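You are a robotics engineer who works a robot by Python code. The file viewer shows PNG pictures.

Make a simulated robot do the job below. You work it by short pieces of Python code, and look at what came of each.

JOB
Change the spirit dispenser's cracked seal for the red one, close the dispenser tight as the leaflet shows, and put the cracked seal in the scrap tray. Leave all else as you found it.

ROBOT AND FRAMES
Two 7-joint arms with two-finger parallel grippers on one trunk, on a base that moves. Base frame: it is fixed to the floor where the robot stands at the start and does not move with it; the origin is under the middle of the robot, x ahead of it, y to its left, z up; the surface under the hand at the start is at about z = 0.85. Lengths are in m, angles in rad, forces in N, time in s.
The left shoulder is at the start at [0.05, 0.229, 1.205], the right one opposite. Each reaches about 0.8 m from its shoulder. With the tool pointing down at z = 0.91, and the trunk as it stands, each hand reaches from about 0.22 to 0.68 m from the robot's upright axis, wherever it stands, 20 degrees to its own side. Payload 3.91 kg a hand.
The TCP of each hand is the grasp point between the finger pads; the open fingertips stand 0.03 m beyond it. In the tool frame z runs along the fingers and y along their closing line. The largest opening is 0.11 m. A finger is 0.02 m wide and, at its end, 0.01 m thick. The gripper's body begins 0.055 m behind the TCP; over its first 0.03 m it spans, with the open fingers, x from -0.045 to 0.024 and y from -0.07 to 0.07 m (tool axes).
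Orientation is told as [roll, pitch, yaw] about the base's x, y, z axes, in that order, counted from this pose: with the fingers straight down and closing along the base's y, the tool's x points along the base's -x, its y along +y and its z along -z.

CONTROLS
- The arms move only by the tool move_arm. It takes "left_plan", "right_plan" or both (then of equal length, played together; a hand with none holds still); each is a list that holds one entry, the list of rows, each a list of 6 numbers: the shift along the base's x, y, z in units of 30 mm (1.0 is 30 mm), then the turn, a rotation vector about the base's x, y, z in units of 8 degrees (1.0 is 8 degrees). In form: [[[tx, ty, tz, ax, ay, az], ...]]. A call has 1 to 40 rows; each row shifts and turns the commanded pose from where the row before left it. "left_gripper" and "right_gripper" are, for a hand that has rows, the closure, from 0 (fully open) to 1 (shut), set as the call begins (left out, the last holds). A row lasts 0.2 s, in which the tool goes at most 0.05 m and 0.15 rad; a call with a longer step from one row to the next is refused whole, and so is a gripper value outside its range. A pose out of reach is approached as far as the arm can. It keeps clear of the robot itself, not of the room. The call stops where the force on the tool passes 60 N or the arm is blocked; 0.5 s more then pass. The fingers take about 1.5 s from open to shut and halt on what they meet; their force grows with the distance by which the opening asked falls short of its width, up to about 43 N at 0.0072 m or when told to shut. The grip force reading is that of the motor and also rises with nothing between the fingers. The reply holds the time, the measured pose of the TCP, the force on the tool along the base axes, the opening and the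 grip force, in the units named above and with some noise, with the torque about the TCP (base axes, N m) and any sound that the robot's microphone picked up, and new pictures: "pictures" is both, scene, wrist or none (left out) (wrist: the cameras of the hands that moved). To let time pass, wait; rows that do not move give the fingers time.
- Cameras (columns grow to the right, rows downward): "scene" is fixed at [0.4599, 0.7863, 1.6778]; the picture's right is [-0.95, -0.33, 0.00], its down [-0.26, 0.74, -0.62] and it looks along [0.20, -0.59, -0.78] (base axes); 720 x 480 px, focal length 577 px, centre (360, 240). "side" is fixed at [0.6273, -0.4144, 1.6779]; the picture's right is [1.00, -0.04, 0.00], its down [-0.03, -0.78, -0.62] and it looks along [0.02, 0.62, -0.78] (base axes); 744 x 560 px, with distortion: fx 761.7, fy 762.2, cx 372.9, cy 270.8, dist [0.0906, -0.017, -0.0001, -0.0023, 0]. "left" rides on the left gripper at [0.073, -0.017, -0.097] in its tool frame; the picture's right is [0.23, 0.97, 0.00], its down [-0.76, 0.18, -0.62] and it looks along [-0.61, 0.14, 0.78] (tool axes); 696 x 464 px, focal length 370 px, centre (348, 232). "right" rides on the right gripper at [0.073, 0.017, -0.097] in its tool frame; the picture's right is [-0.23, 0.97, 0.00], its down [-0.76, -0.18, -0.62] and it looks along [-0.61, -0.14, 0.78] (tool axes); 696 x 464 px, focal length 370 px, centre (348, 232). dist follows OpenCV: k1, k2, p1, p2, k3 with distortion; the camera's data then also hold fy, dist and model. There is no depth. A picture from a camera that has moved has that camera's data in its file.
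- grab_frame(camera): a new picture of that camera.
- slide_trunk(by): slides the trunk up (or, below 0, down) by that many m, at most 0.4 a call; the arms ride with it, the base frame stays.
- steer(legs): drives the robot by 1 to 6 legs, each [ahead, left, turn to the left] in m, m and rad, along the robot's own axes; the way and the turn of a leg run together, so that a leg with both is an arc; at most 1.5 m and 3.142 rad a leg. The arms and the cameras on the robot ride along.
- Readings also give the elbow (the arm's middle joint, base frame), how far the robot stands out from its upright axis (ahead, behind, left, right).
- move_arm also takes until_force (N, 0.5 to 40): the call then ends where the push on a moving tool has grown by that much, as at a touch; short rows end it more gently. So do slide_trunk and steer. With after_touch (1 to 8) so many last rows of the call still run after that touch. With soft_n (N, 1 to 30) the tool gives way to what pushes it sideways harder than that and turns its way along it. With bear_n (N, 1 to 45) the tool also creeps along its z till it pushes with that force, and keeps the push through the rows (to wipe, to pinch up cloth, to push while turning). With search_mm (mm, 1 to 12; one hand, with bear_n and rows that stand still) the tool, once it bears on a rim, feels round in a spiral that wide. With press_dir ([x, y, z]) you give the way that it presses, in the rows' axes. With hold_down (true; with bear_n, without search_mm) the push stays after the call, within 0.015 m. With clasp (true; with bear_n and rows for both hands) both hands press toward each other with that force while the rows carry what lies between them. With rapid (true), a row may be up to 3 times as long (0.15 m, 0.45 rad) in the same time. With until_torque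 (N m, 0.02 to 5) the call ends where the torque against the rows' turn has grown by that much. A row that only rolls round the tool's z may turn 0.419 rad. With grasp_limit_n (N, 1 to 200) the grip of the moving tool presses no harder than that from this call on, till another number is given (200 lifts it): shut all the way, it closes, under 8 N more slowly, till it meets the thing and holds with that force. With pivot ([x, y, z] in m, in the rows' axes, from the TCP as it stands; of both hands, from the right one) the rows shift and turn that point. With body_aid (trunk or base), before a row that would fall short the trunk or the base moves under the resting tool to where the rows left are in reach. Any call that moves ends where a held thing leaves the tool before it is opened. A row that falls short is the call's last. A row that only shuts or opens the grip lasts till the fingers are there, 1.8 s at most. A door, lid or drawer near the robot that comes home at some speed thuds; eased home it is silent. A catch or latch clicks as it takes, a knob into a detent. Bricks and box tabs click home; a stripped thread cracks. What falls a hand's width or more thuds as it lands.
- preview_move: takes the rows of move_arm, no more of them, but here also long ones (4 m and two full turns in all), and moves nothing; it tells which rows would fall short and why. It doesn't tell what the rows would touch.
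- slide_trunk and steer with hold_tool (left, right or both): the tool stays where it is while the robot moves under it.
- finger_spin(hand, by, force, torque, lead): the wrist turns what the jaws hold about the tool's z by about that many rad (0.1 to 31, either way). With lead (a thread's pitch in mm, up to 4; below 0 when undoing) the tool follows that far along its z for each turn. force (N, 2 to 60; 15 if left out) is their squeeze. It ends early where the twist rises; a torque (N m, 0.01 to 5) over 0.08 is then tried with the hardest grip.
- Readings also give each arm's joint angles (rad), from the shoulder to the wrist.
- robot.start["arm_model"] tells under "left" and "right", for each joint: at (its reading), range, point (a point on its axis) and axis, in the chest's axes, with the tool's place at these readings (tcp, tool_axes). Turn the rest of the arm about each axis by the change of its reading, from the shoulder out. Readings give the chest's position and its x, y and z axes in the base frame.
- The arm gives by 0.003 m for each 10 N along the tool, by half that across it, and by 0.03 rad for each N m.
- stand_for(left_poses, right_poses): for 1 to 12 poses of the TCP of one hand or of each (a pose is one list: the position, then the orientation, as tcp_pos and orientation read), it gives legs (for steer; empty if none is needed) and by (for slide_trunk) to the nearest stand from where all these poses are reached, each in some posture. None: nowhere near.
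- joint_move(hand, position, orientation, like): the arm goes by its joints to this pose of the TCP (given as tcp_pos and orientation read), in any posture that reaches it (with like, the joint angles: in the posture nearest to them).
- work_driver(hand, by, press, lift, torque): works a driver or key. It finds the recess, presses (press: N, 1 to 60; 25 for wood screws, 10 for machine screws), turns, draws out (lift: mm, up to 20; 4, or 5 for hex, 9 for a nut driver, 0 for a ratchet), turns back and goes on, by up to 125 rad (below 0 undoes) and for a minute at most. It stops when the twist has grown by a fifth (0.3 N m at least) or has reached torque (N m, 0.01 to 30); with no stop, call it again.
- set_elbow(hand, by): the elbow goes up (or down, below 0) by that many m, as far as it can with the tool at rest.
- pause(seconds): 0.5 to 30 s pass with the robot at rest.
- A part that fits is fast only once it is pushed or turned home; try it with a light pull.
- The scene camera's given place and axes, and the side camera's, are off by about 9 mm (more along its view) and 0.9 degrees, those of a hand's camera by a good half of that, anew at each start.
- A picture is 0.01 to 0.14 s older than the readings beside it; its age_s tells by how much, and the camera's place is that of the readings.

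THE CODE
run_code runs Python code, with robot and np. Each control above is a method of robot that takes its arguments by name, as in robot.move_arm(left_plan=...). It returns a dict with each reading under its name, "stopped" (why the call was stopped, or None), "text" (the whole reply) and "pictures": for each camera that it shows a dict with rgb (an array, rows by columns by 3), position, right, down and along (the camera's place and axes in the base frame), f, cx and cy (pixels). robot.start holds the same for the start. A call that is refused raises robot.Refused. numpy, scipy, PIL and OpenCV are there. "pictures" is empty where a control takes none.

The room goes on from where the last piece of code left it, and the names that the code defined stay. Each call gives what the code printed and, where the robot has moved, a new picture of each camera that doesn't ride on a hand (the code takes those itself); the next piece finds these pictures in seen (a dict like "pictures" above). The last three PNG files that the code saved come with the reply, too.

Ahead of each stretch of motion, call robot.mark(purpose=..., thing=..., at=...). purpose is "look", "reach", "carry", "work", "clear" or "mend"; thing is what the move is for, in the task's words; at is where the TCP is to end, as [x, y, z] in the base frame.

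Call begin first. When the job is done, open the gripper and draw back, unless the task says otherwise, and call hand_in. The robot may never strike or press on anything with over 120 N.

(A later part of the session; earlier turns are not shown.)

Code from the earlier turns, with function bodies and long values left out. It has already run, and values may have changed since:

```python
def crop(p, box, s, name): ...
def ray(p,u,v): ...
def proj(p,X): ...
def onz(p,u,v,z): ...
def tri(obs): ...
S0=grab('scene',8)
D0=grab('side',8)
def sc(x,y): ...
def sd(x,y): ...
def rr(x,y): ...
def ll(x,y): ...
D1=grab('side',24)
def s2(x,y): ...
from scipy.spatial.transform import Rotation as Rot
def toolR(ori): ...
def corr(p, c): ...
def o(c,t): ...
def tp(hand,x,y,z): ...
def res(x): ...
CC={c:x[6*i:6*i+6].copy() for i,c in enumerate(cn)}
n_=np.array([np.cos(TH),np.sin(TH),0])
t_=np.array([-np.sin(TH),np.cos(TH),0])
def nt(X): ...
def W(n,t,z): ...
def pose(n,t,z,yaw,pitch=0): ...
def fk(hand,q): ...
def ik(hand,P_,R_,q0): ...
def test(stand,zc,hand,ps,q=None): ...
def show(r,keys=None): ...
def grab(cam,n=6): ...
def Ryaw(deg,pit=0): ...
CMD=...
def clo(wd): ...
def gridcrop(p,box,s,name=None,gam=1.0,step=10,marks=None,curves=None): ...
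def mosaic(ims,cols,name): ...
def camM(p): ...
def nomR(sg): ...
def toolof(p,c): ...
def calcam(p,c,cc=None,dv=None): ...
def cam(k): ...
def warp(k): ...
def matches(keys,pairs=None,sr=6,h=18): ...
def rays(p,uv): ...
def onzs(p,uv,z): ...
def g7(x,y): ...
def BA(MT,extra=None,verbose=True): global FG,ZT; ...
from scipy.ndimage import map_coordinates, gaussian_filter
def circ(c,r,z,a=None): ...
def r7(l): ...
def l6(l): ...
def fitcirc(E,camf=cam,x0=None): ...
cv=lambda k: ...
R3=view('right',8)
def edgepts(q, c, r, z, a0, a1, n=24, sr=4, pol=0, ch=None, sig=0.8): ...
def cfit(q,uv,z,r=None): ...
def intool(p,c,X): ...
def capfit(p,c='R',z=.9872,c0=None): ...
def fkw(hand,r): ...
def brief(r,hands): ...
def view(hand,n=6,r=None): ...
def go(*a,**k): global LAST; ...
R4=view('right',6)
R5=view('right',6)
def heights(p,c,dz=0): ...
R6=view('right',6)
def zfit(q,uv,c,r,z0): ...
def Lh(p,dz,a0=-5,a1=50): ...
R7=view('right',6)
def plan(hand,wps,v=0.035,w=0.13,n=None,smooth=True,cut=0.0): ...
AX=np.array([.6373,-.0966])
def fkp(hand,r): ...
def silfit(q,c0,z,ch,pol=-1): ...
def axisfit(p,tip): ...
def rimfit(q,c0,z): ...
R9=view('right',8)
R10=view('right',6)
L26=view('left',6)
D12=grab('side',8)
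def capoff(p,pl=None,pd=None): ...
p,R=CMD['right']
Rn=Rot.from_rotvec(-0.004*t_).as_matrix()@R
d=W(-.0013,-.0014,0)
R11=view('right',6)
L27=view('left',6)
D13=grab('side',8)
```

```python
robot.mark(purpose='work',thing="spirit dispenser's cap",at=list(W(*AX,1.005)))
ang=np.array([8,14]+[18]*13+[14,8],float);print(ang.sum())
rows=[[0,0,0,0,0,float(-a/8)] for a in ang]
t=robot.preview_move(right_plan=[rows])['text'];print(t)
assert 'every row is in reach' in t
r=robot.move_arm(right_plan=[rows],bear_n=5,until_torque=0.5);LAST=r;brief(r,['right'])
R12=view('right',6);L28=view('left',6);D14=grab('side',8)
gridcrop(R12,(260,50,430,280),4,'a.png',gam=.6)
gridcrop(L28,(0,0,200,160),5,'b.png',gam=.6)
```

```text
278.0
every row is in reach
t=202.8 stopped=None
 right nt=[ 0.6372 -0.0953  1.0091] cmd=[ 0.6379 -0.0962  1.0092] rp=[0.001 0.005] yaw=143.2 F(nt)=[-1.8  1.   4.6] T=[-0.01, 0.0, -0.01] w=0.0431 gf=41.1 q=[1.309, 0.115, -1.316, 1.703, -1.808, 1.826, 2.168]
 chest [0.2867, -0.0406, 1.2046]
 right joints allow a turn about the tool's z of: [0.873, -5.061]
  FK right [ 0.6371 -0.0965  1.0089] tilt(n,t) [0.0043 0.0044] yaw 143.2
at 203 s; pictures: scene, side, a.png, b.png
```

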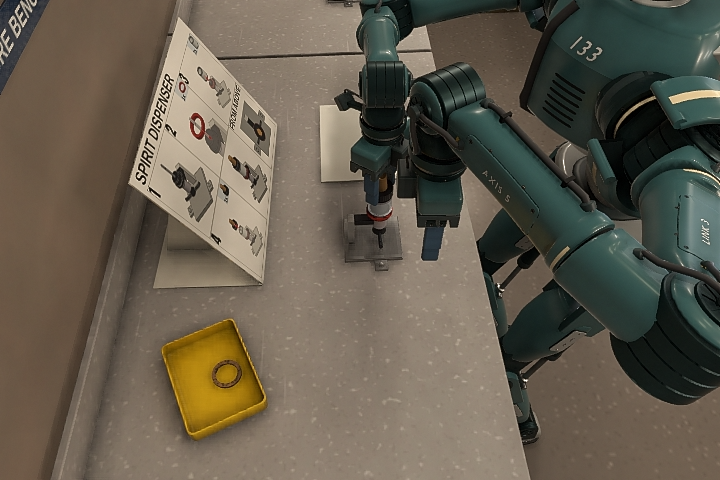

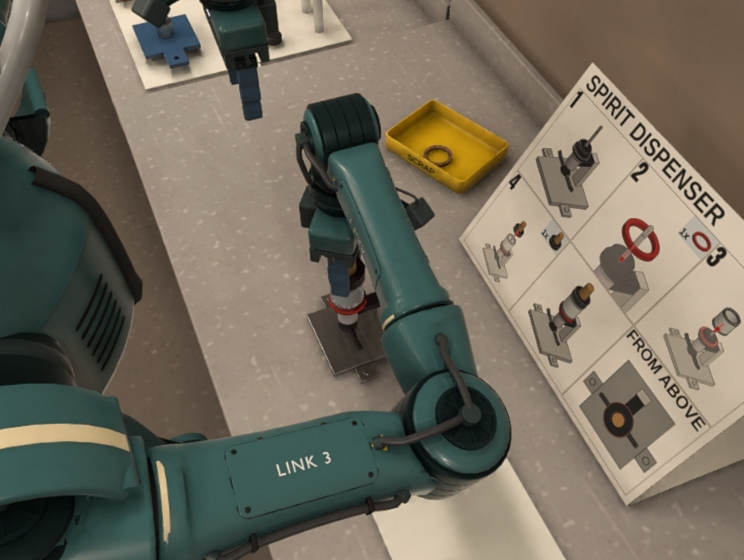

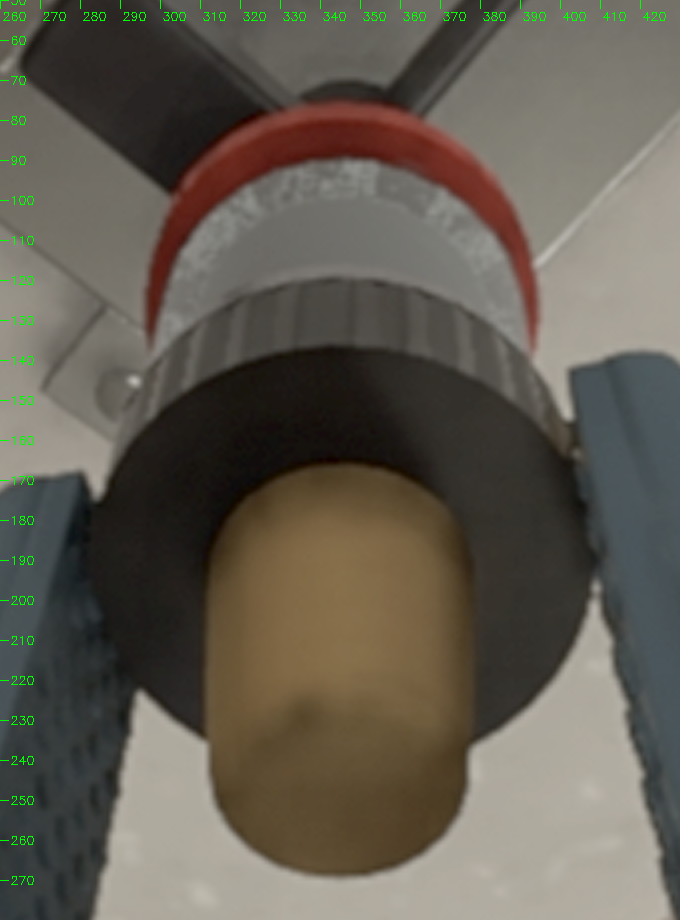

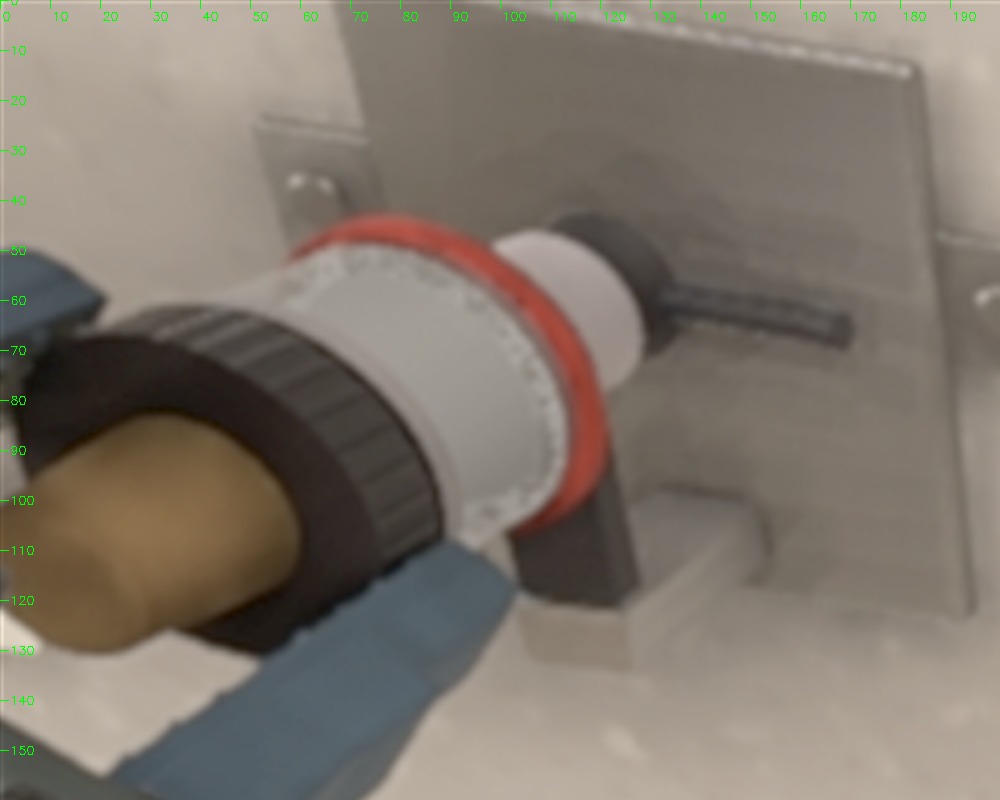

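```python
def rollrows(total,step,dz=0):
    n=int(np.ceil(abs(total)/step))+1;w=np.ones(n);w[0]=w[-1]=.5;w/=w.sum()
    return [[0,0,float(dz*a/.03),0,0,float(total*a/8)] for a in w]
Z=[[0.]*6]
def capz(pl,z0):
    q=calcam(pl,'L')
    s=cfit(q,edgepts(q,AX,.023,.9315,-70,70,30,sr=4,pol=-1,ch=[1,-1,0]),.9315,.023)[0]
    c=AX+(s-[.6377,-.0967])
    return round(float(zfit(q,edgepts(q,c,.0114,z0,-5,50,30,sr=3,pol=-1,ch=[1,0,-1]),c,.0114,z0)),4)
print('before',capz(L27,.993),capz(L28,.992))
YAW=-217.;TURNED=278.
for k in range(3):
    back=72-YAW
    rows=Z+rollrows(back,23)
    if k==0: rows[0]=[0,0,.001/.03,0,0,0]; rows=Z+rows
    r=robot.move_arm(right_plan=[rows],right_gripper=clo(.053));LAST=r;YAW=72.
    print('back',r['stopped'],nt(fkp('right',r)[0]),r['right_grip_width'],r['right_force'],r['right_joint angles'][-1])
    if r['stopped']: break
    rows=Z*2+rollrows(-315,20)
    # the thread's feed of 0.9 mm a stroke is taken in the still row and by the arm's give
    rows[0]=[0,0,-.00088/.03,0,0,0]
    r=robot.move_arm(right_plan=[rows],right_gripper=clo(.0395),until_torque=0.15);LAST=r;brief(r,['right'])
    if r['stopped']: break
    YAW-=315;TURNED+=315
    Lx=view('left',6);print('cap z',capz(Lx,.991-.0009*k),'turned',TURNED)
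R13=view('right',6);D15=grab('side',8)
gridcrop(R13,(260,50,430,280),4,'a.png',gam=.6)
gridcrop(Lx,(0,0,200,160),5,'b.png',gam=.6)
```

```text
before 0.9921 0.9908
back None [ 0.638  -0.0968  1.007 ] 0.0525 [-0.1, -1.0, -0.5] -2.854
t=211.1 stopped=None
 right nt=[ 0.6383 -0.0969  1.0069] cmd=[ 0.6379 -0.0962  1.0092] rp=[0.001 0.004] yaw=117.2 F(nt)=[-0.3  3.6  0.7] T=[0.04, 0.06, 0.03] w=0.0422 gf=16.1 q=[1.389, 0.136, -1.405, 1.705, -1.731, 1.737, 2.639]
 chest [0.2868, -0.04, 1.2043]
 right joints allow a turn about the tool's z of: [0.349, -5.585]
  FK right [ 0.6368 -0.0972  1.0067] tilt(n,t) [0.0037 0.0034] yaw 117.2
cap z 0.9899 turned 593.0
back None [ 0.6374 -0.0968  1.0074] 0.0535 [0.3, -0.4, 0.2] -2.85
t=219.3 stopped=None
 right nt=[ 0.6378 -0.0961  1.0059] cmd=[ 0.6379 -0.0962  1.0092] rp=[0.    0.005] yaw=116.8 F(nt)=[ 0.2  3.  -1.1] T=[0.0, 0.02, 0.04] w=0.0430 gf=21.3 q=[1.391, 0.136, -1.407, 1.705, -1.731, 1.735, 2.646]
 chest [0.2869, -0.04, 1.2019]
 right joints allow a turn about the tool's z of: [0.349, -5.585]
  FK right [ 0.637  -0.0971  1.0049] tilt(n,t) [0.002  0.0041] yaw 116.8
cap z 0.9886 turned 908.0
back None [ 0.6375 -0.0956  1.0044] 0.0525 [0.2, 0.4, 1.2] -2.848
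t=227.7 stopped=None
 right nt=[ 0.638  -0.0964  1.0037] cmd=[ 0.6379 -0.0962  1.0092] rp=[ 0.002 -0.004] yaw=117.3 F(nt)=[-4.1  3.1 -1.2] T=[-0.07, 0.04, 0.0] w=0.0420 gf=15.8 q=[1.356, 0.134, -1.388, 1.702, -1.761, 1.745, 2.63]
 chest [0.2865, -0.0413, 1.2085]
 right joints allow a turn about the tool's z of: [0.349, -5.585]
  FK right [ 0.6373 -0.0961  1.0045] tilt(n,t) [ 0.002  -0.0041] yaw 117.2
cap z 0.9882 turned 1223.0
at 228 s; pictures: scene, side, a.png, b.png
```

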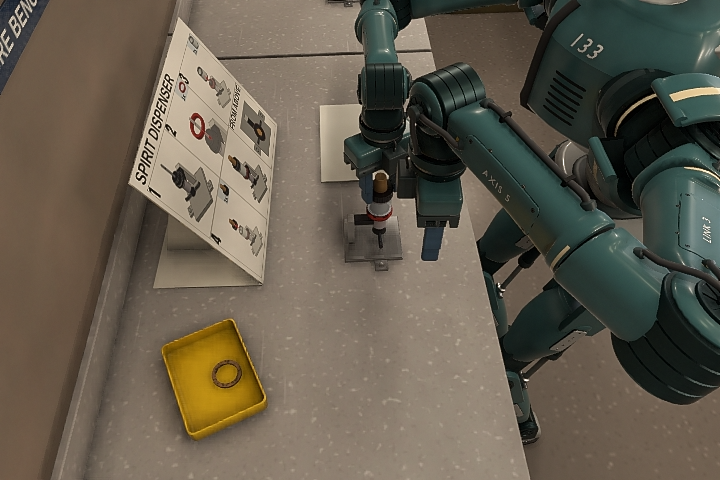

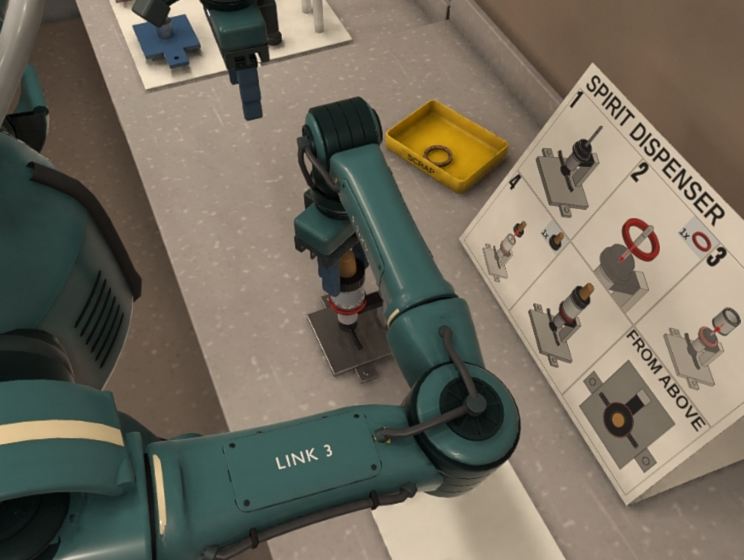

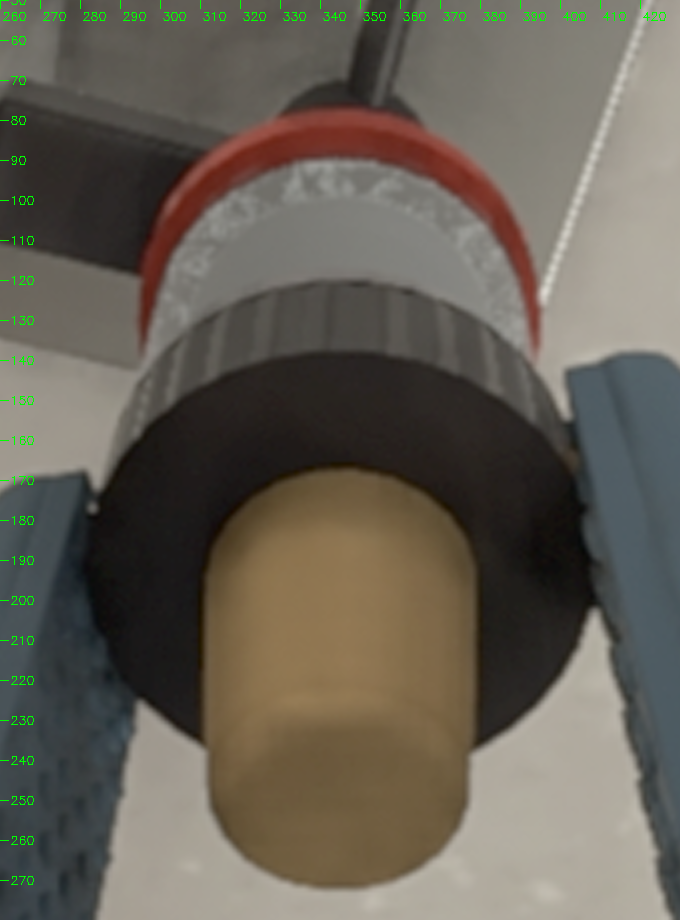

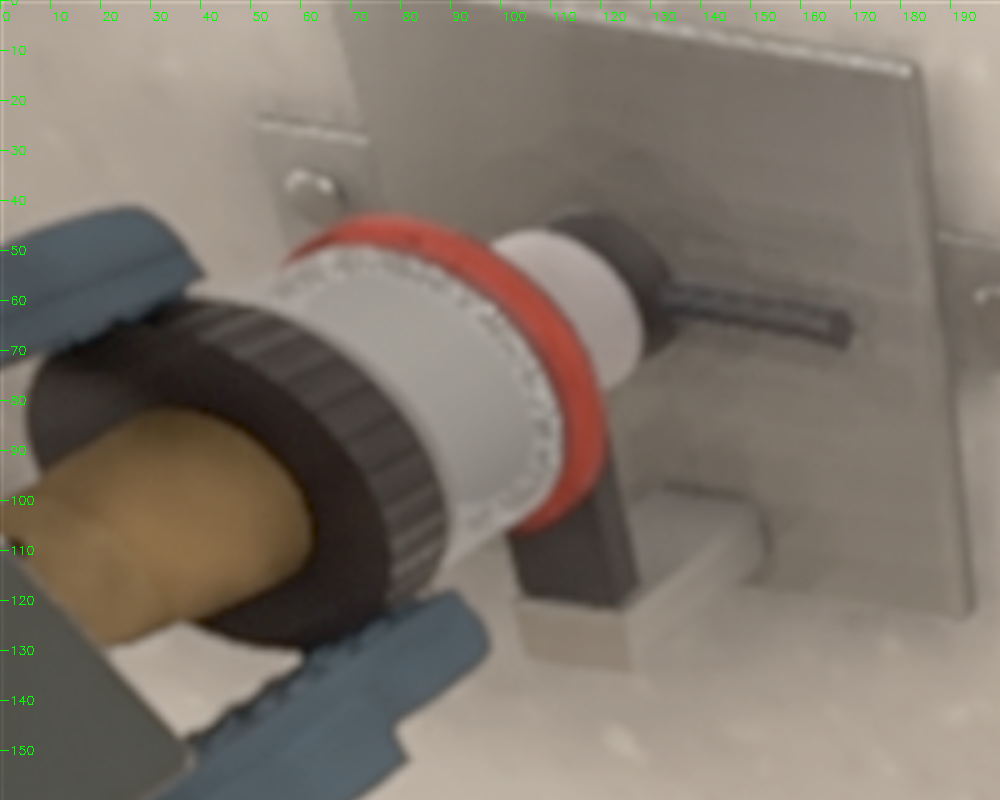

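```python
rows=Z+rollrows(72-YAW,23);rows[0]=[0,0,.0006/.03,0,0,0]
r=robot.move_arm(right_plan=[rows],right_gripper=clo(.053));LAST=r;YAW=72.
print('back',r['stopped'],nt(fkp('right',r)[0]),r['right_grip_width'],r['right_force'])
assert not r['stopped']
rows=Z*2+rollrows(-315,10)
r=robot.move_arm(right_plan=[rows],right_gripper=1.0,until_torque=0.15);LAST=r;brief(r,['right'])
Lx=view('left',6);print('cap z',capz(Lx,.9875))
R14=view('right',6);D16=grab('side',8)
gridcrop(R14,(260,50,430,280),4,'a.png',gam=.6)
gridcrop(Lx,(0,0,200,160),5,'b.png',gam=.6)
```

```text
back None [ 0.6368 -0.097   1.0053] 0.0532 [-0.6, -0.6, -0.1]
t=237.9 stopped=stopped in row 25 (right hand): the torque grew by the amount asked; the commanded pose is now the measured one
 right nt=[ 0.6378 -0.0958  1.0044] cmd=[ 0.6379 -0.0962  1.0092] rp=[0.    0.006] yaw=-142.0 F(nt)=[-0.1  0.6 -0.1] T=[-0.02, -0.02, -0.17] w=0.0425 gf=42.7 q=[1.429, 0.147, -1.47, 1.707, -1.703, 1.665, 0.883]
 chest [0.2872, -0.0403, 1.2099]
 right joints allow a turn about the tool's z of: [2.094, -3.84]
 stopped in row 25 (right hand): the torque grew by the amount asked; the commanded pose is now the measured one
  FK right [ 0.6378 -0.0966  1.0046] tilt(n,t) [-0.0002  0.0047] yaw -141.9
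Traceback (most recent call last):
  File "code24", line 4, in zfit
    s=least_squares(lambda x:(np.linalg.norm(np.stack([onzs(q,uv,x[0])@n_,onzs(q,uv,x[0])@t_],1)-c,axis=1)-r)*1000,[z0],loss='soft_l1',f_scale=.2,x_scale=.001);return s.x[0]
  File "code24", line 4, in <lambda>
    s=least_squares(lambda x:(np.linalg.norm(np.stack([onzs(q,uv,x[0])@n_,onzs(q,uv,x[0])@t_],1)-c,axis=1)-r)*1000,[z0],loss='soft_l1',f_scale=.2,x_scale=.001);return s.x[0]
                                                       ~~~~^^^^^^^^^^^
  File "code14", line 63, in onzs
    d=rays(p,np.atleast_2d(np.array(uv,float)));return p['position']+d*((z-p['position'][2])/d[:,2])[:,None]
  File "code14", line 60, in rays
    else: xy=(uv-[p['cx'],p['cy']])/p['f']
              ~~^~~~~~~~~~~~~~~~~~
ValueError: operands could not be broadcast together with shapes (1,0) (2,)
at 238 s; pictures: scene, side
```

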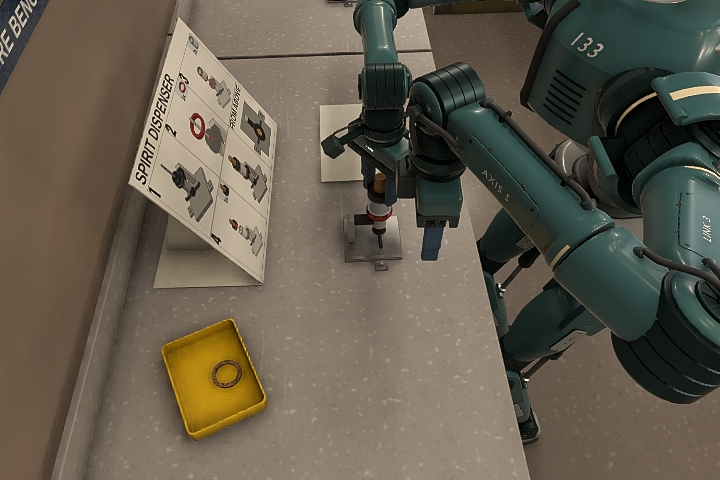

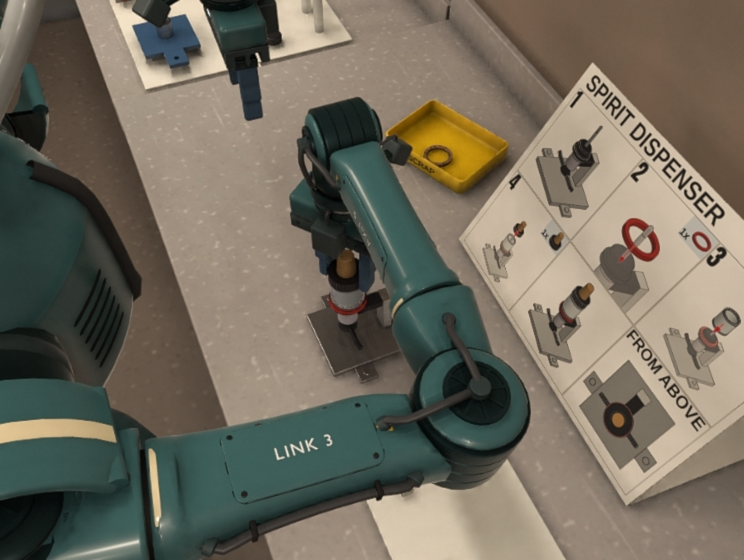

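```python
R14=view('right',6)
rows=[[0,0,0,0,0,-2/8]]*25
r=robot.move_arm(right_plan=[rows],until_torque=0.6);LAST=r;brief(r,['right'])
R15=view('right',6)
mosaic([gridcrop(R14,(260,50,430,280),4,gam=.6),gridcrop(R15,(260,50,430,280),4,gam=.6)],2,'a.png')
```

```text
t=243.8 stopped=stopped in row 13 (right hand): the torque grew by the amount asked; the commanded pose is now the measured one
 right nt=[ 0.6378 -0.0961  1.0043] cmd=[ 0.6379 -0.0962  1.0092] rp=[0.    0.009] yaw=-165.3 F(nt)=[-0.4 -1.4  0.6] T=[0.12, 0.01, -0.29] w=0.0428 gf=43.0 q=[1.415, 0.145, -1.457, 1.709, -1.719, 1.679, 1.293]
 chest [0.2871, -0.0404, 1.2099]
 right joints allow a turn about the tool's z of: [1.745, -4.189]
 stopped in row 13 (right hand): the torque grew by the amount asked; the commanded pose is now the measured one
  FK right [ 0.6376 -0.0965  1.0044] tilt(n,t) [-0.0001  0.0075] yaw -165.4
at 244 s; pictures: scene, side, a.png
```

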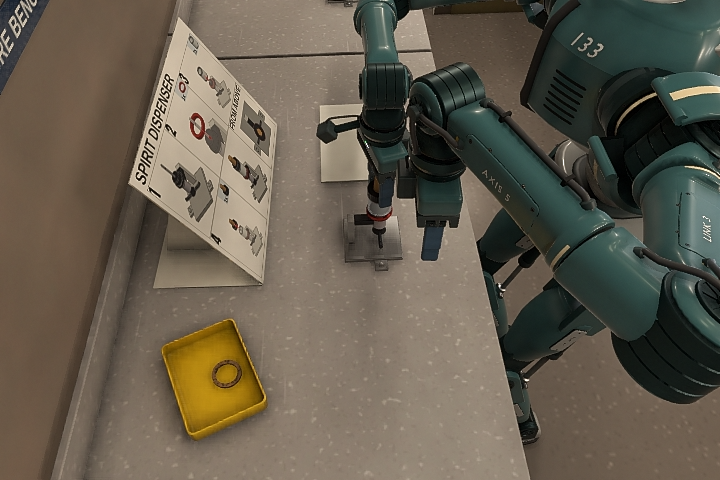

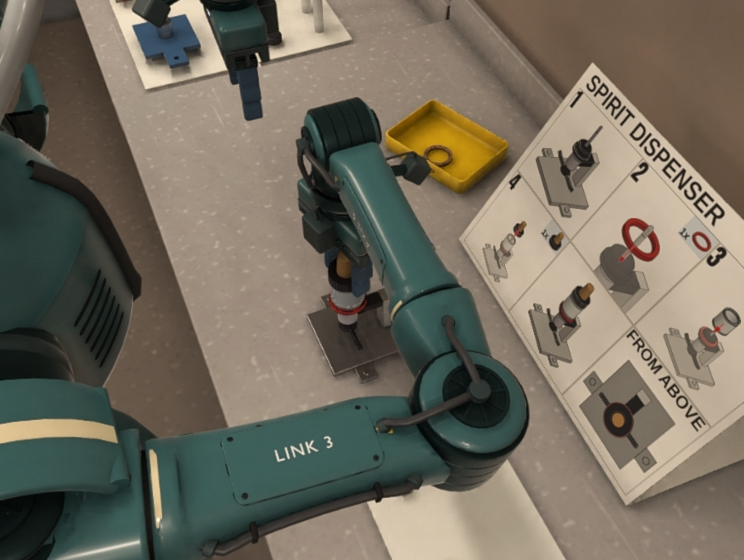

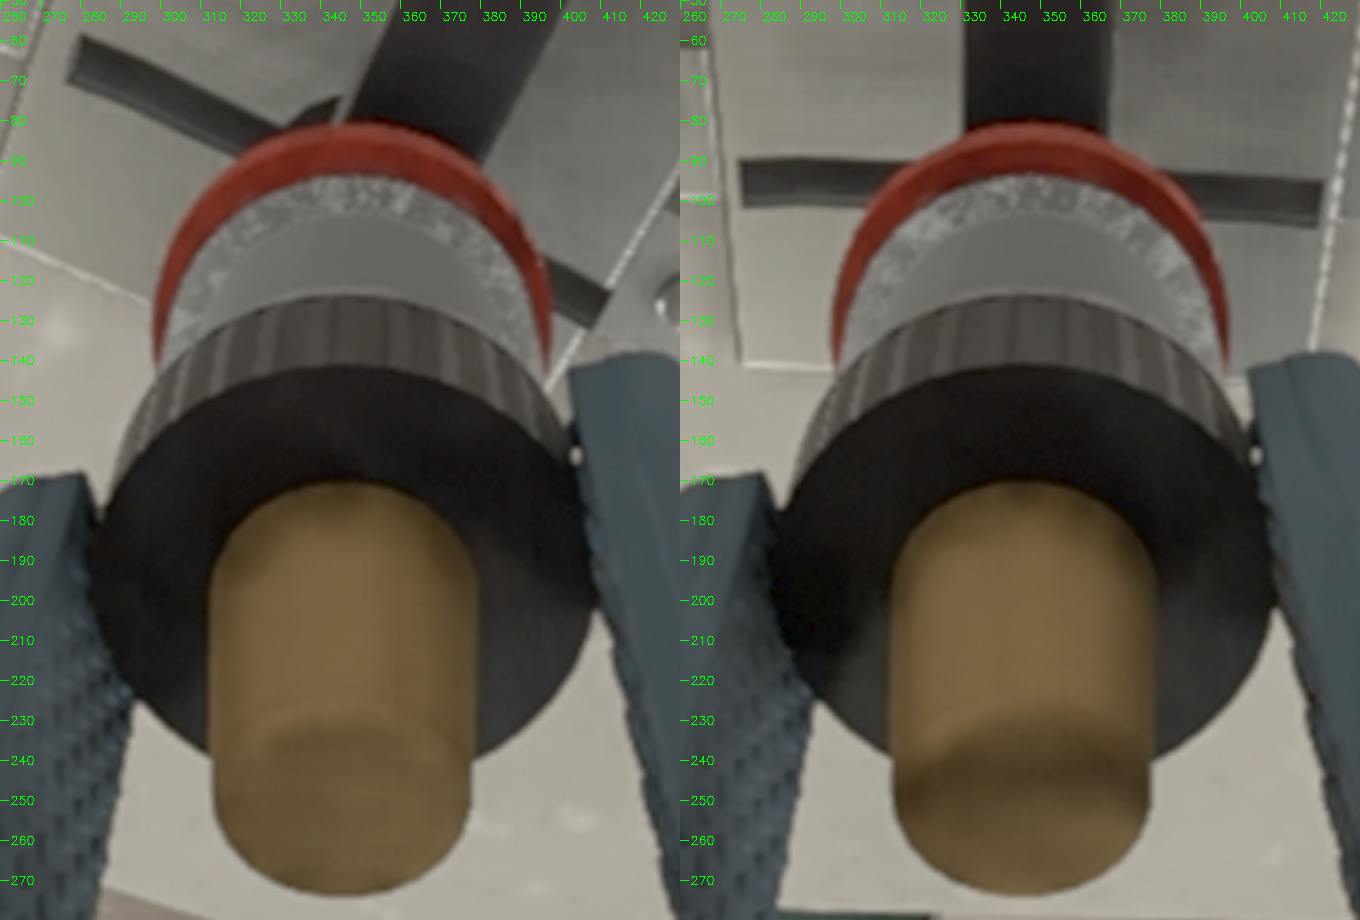

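```python
D17=grab('side',16);Lx=view('left',8)
def enh(p):
    a=p['rgb'].astype(float);g=a.mean(2);h=(gaussian_filter(g,.7)/gaussian_filter(g,7)-1)*900+128
    return np.repeat(np.clip(h,0,255).astype(np.uint8)[...,None],3,2)
mosaic([gridcrop(enh(p),(295,110,395,280),3.2,step=0) for p in (R3,R4,R5,R6,R7,R9,R12,R13,R14,R15)],5,'a.png')
# height of the cap above the glass's ground band, from the near edges in the hand camera
def gap(p):
    q=calcam(p,'R');t0,Rt=toolof(p,'R')
    Xc=t0+Rt@np.array([0,0,.0168]);ce,rr_,e,n=capfit(p,z=Xc[2],c0=nt(Xc)[:2])
    zc=q['position'][2]-(q['position'][2]-Xc[2])*.0217/rr_
    ce,rr_,e,n=capfit(p,z=zc,c0=ce)
    zg=zfit(q,edgepts(q,ce,.0202,.938,-45,45,30,sr=4,pol=-1),ce,.0202,.938)
    return round(float(zc-zg)*1000,2)
print([(k,gap(p)) for k,p in dict(R3=R3,R4=R4,R5=R5,R6=R6,R12=R12,R13=R13,R14=R14,R15=R15).items()])
```

```text
[('R3', 48.61), ('R4', 48.36), ('R5', 49.46), ('R6', 52.32), ('R12', 50.4), ('R13', 50.17), ('R14', 49.9), ('R15', 50.1)]
at 244 s; pictures: a.png
```

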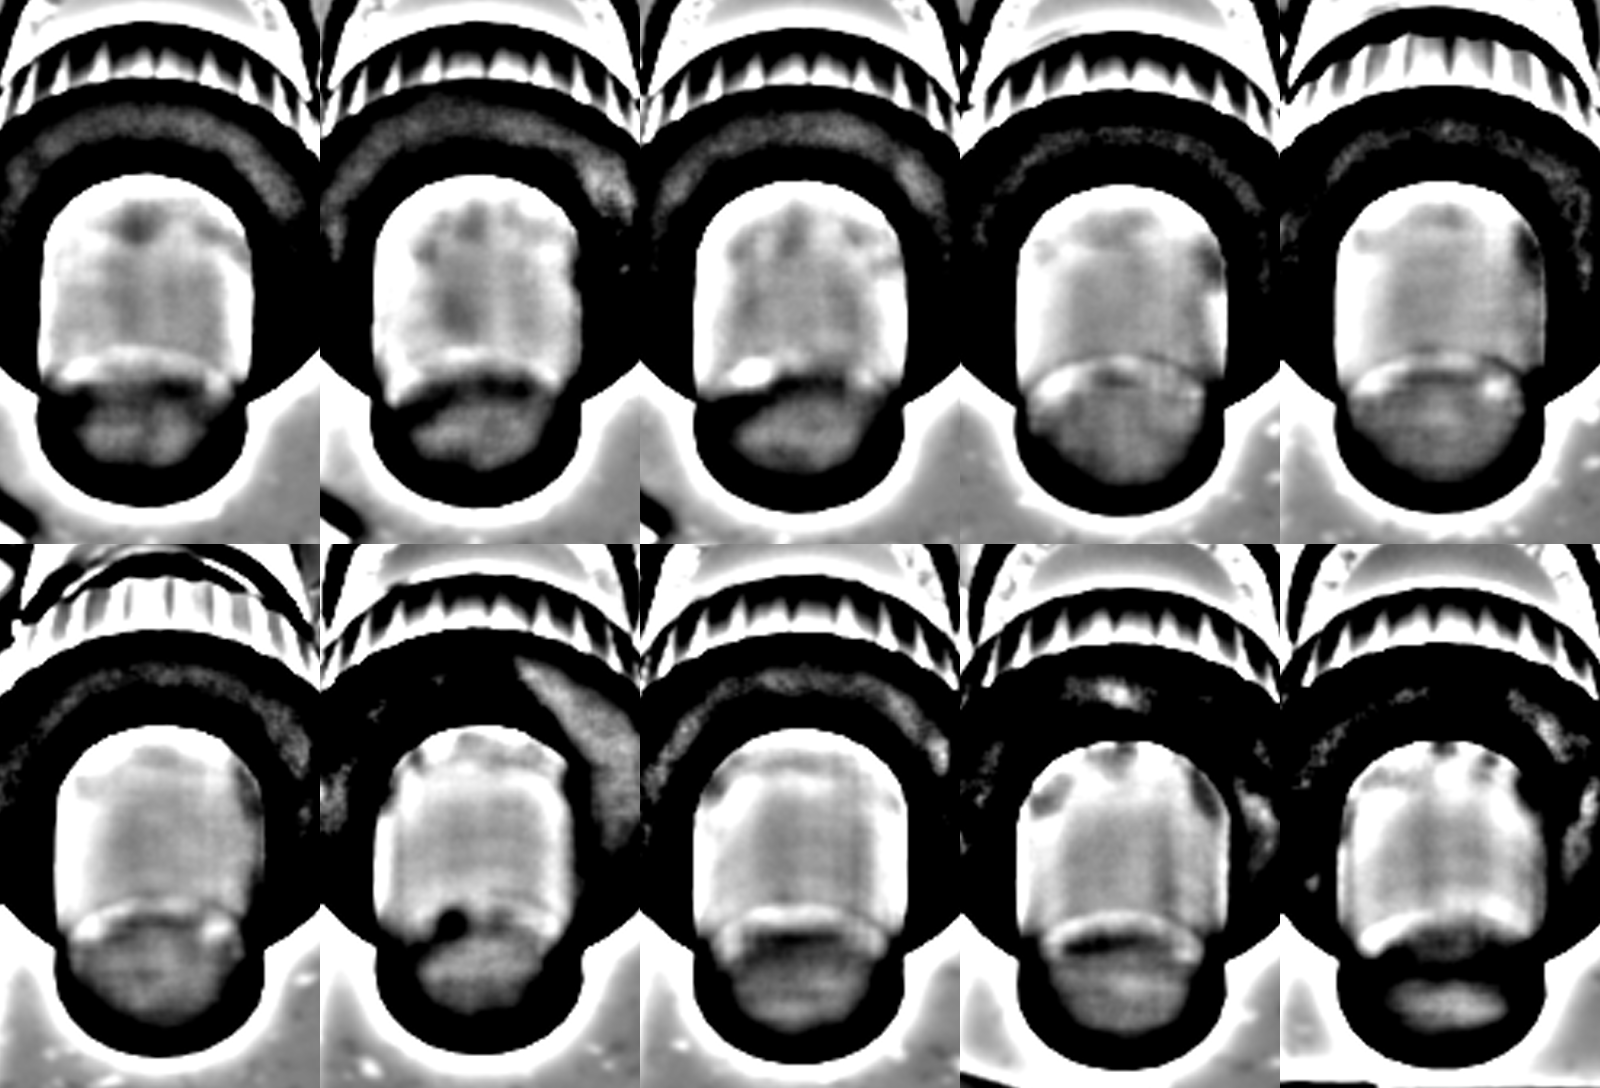

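```python
mosaic([gridcrop(D0,(315,240,380,335),10,gam=.6),gridcrop(D17,(315,240,380,335),10,gam=.6)],2,'a.png')
for p in (D0,D1,D17):
    q=corr(p,CC['D'])
    print([round(float(zfit(q,edgepts(q,AX,r_,z,a0,a1,20,sr=2,pol=pol,ch=ch),AX,r_,z)),4) for r_,z,a0,a1,pol,ch in ((.0114,.988,-50,10,-1,[1,0,-1]),(.0218,.975,-45,10,1,None),(.0202,.938,-40,20,-1,[0,0,1]))])
```

```text
[0.9884, 0.9744, 0.9396]
[0.9884, 0.9744, 0.9396]
[0.9883, 0.9742, 0.9396]
at 244 s; pictures: a.png
```

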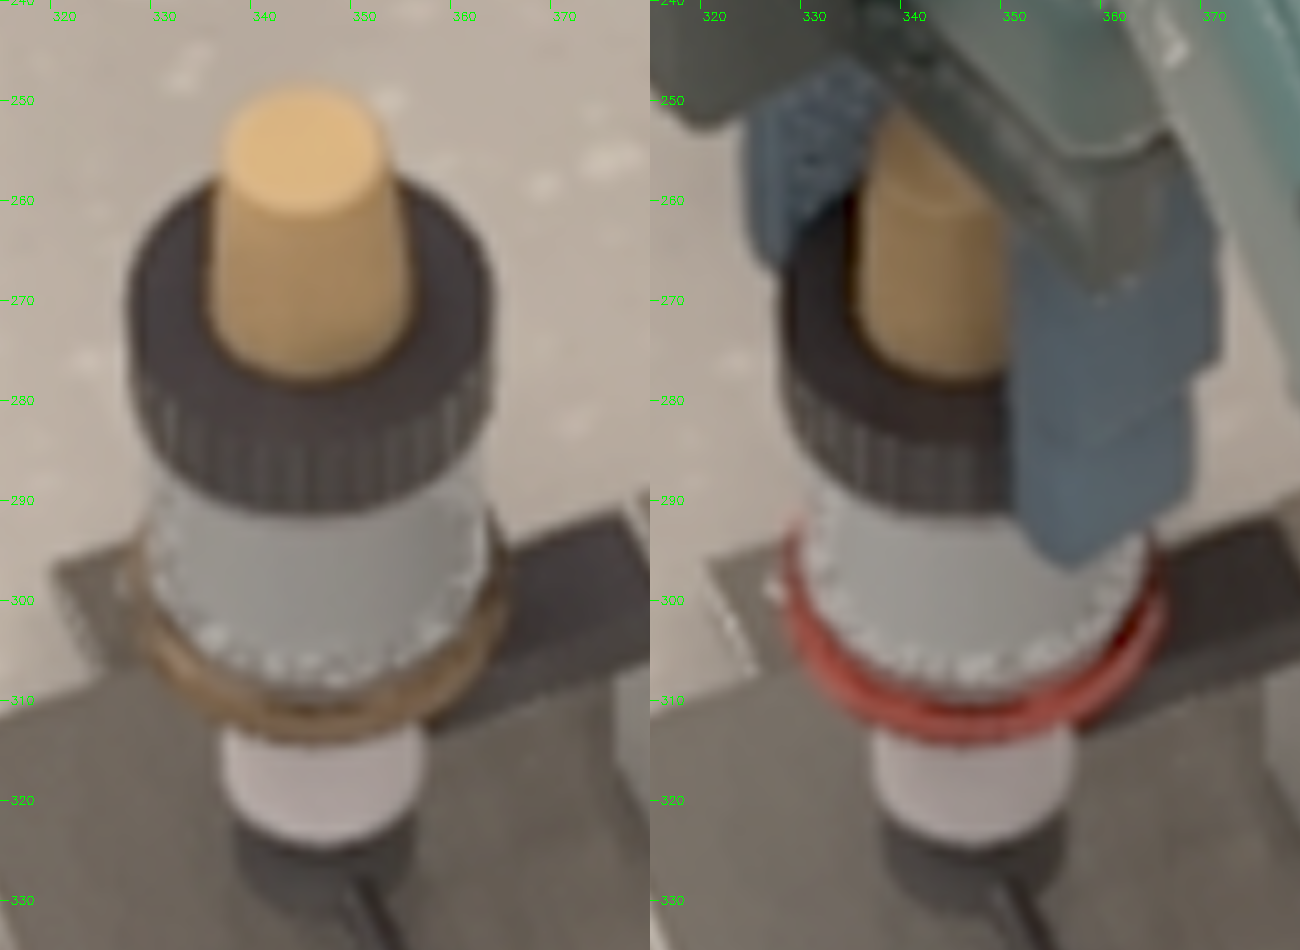

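```python
rows=[[0,0,0,0,0,-2/8]]*4
r=robot.move_arm(right_plan=[rows],until_torque=1.05);LAST=r;brief(r,['right'])
R16=view('right',6)
mosaic([gridcrop(R15,(260,50,430,280),4,gam=.6),gridcrop(R16,(260,50,430,280),4,gam=.6)],2,'a.png')
```

```text
t=245.3 stopped=None
 right nt=[ 0.6381 -0.0961  1.0043] cmd=[ 0.6379 -0.0962  1.0092] rp=[0.003 0.011] yaw=-171.2 F(nt)=[ 2.1 -3.3  0.6] T=[0.01, 0.03, 0.71] w=0.0428 gf=43.3 q=[1.414, 0.141, -1.454, 1.707, -1.724, 1.686, 1.396]
 chest [0.2875, -0.0406, 1.2099]
 right joints allow a turn about the tool's z of: [1.571, -4.363]
  FK right [ 0.638  -0.0961  1.0048] tilt(n,t) [0.0035 0.0108] yaw -171.2
at 245 s; pictures: scene, side, a.png
```

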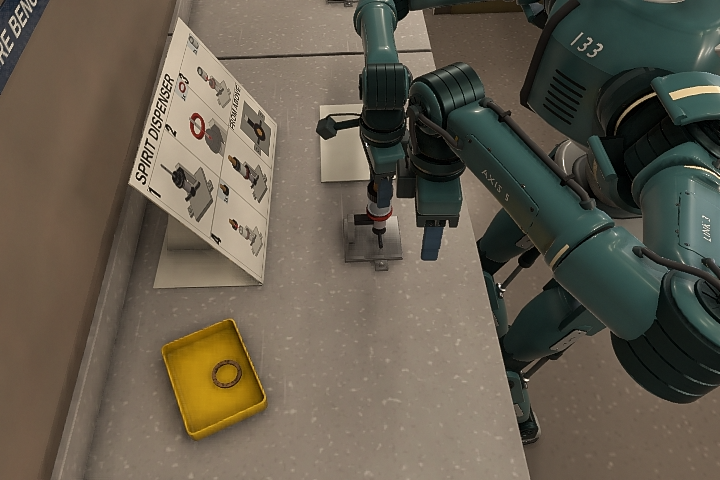

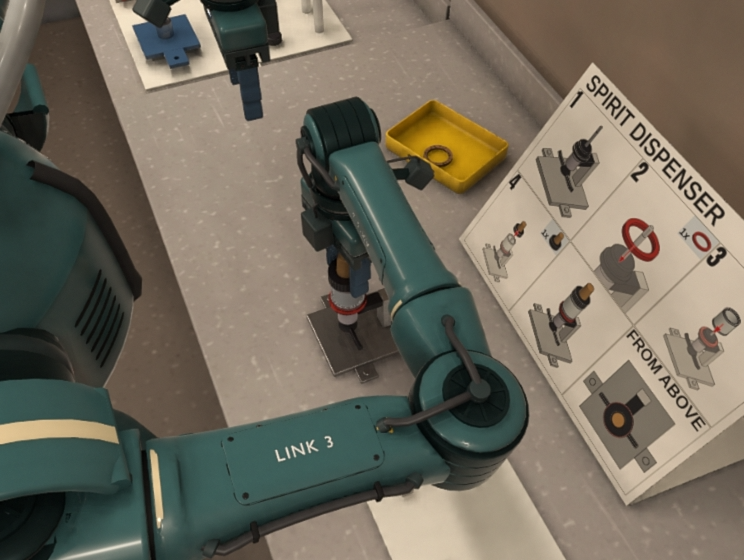

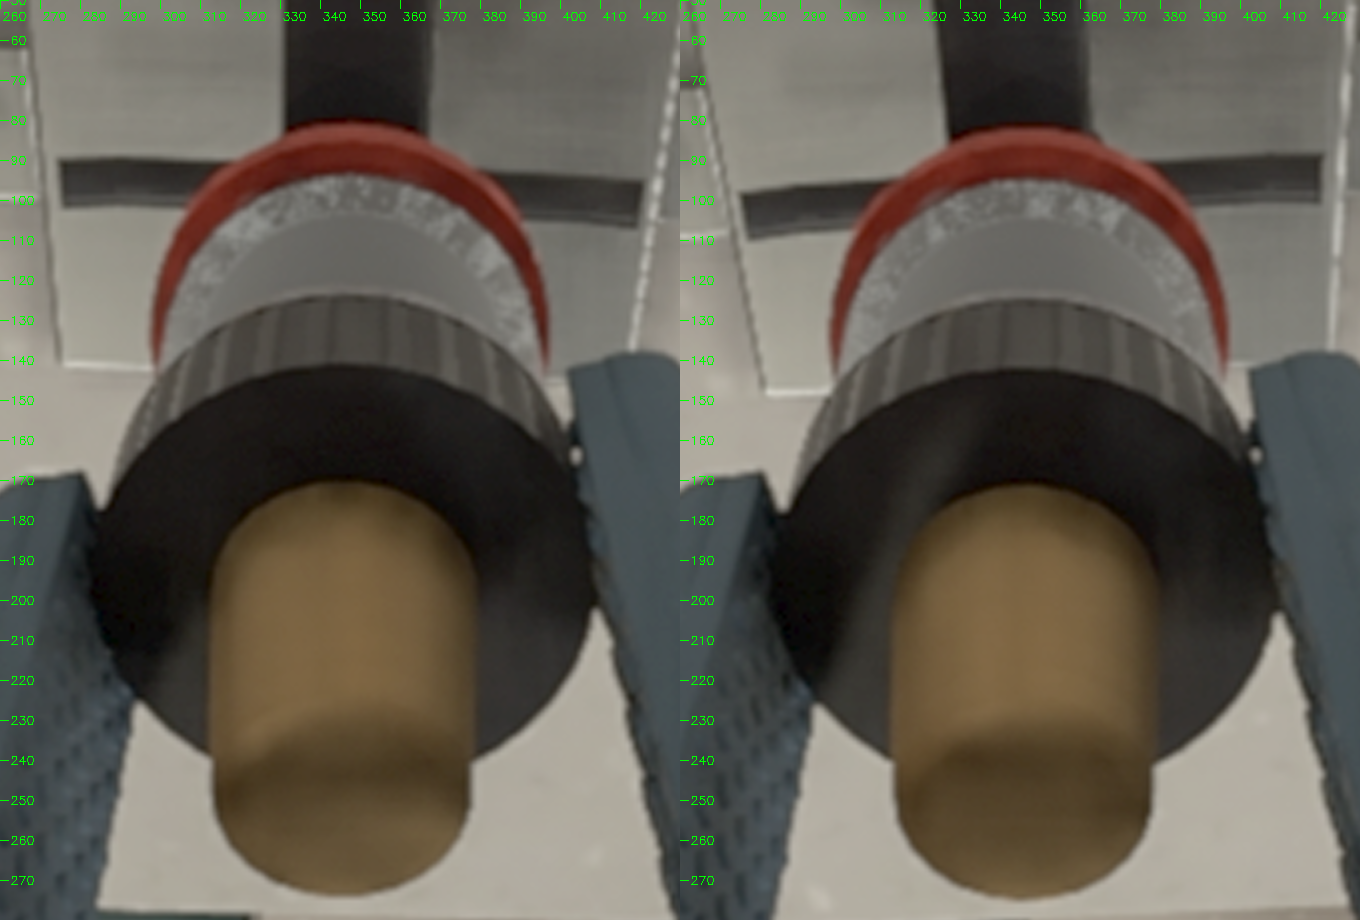

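```python
p,R=fkp('right',LAST);CMD['right']=[p,Ryaw(-173)]
END=W(.56,-.36,1.13)
robot.mark(purpose='clear',thing="spirit dispenser's cap",at=list(END))
r=go('right',[],width=0.075,still=1)
wps=[(p+[0,0,.03],None,.018),(p+[0,0,.07],None,.03),(END,Ryaw(-120))]
t=robot.preview_move(right_plan=[plan('right',wps,cut=.7)[0]])['text'];print(t)
assert 'every row is in reach' in t
r=go('right',wps,pk=dict(cut=.7))
D18=grab('side',10);S6=grab('scene',10);Lx=view('left',8)
mosaic([gridcrop(S0,(335,165,415,280),7,gam=.7,step=0),gridcrop(S6,(335,165,415,280),7,gam=.7,step=0)],2,'a.png')
gridcrop(Lx,(0,0,230,160),5,'b.png',gam=.7,step=0)
mosaic([gridcrop(S0,(120,0,480,470),2,step=0),gridcrop(S6,(120,0,480,470),2,step=0)],2,'c.png')
```

```text
t=246.1 stopped=None
 right nt=[ 0.637  -0.0947  1.0049] cmd=[ 0.638  -0.0961  1.0048] rp=[0.002 0.01 ] yaw=-172.7 F(nt)=[ 0.6  0.1 -0.7] T=[0.03, -0.03, 0.01] w=0.0748 gf=0.0 q=[1.412, 0.138, -1.454, 1.707, -1.726, 1.686, 1.426]
 chest [0.2871, -0.0403, 1.2099]
 left_mean force: [0.18, 0.03, 0.17]
 right_mean force: [0.92, -0.66, 0.22]
 right joints allow a turn about the tool's z of: [1.571, -4.363]
  FK right [ 0.6372 -0.095   1.0047] tilt(n,t) [0.0028 0.0109] yaw -172.8
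every row is in reach
t=249.3 stopped=None
 right nt=[ 0.5591 -0.3591  1.1311] cmd=[ 0.56 -0.36  1.13] rp=[-0.003  0.013] yaw=-119.6 F(nt)=[ 0.2  0.5 -1. ] T=[-0.02, -0.01, -0.01] w=0.0748 gf=0.1 q=[1.667, 1.073, -1.215, 2.325, -1.225, 1.841, 0.26]
 chest [0.2877, -0.0397, 1.2075]
 right joints allow a turn about the tool's z of: [2.793, -3.316]
  FK right [ 0.5594 -0.3593  1.1307] tilt(n,t) [-0.0037  0.0119] yaw -119.7
at 249 s; pictures: scene, side, a.png, b.png, c.png
```

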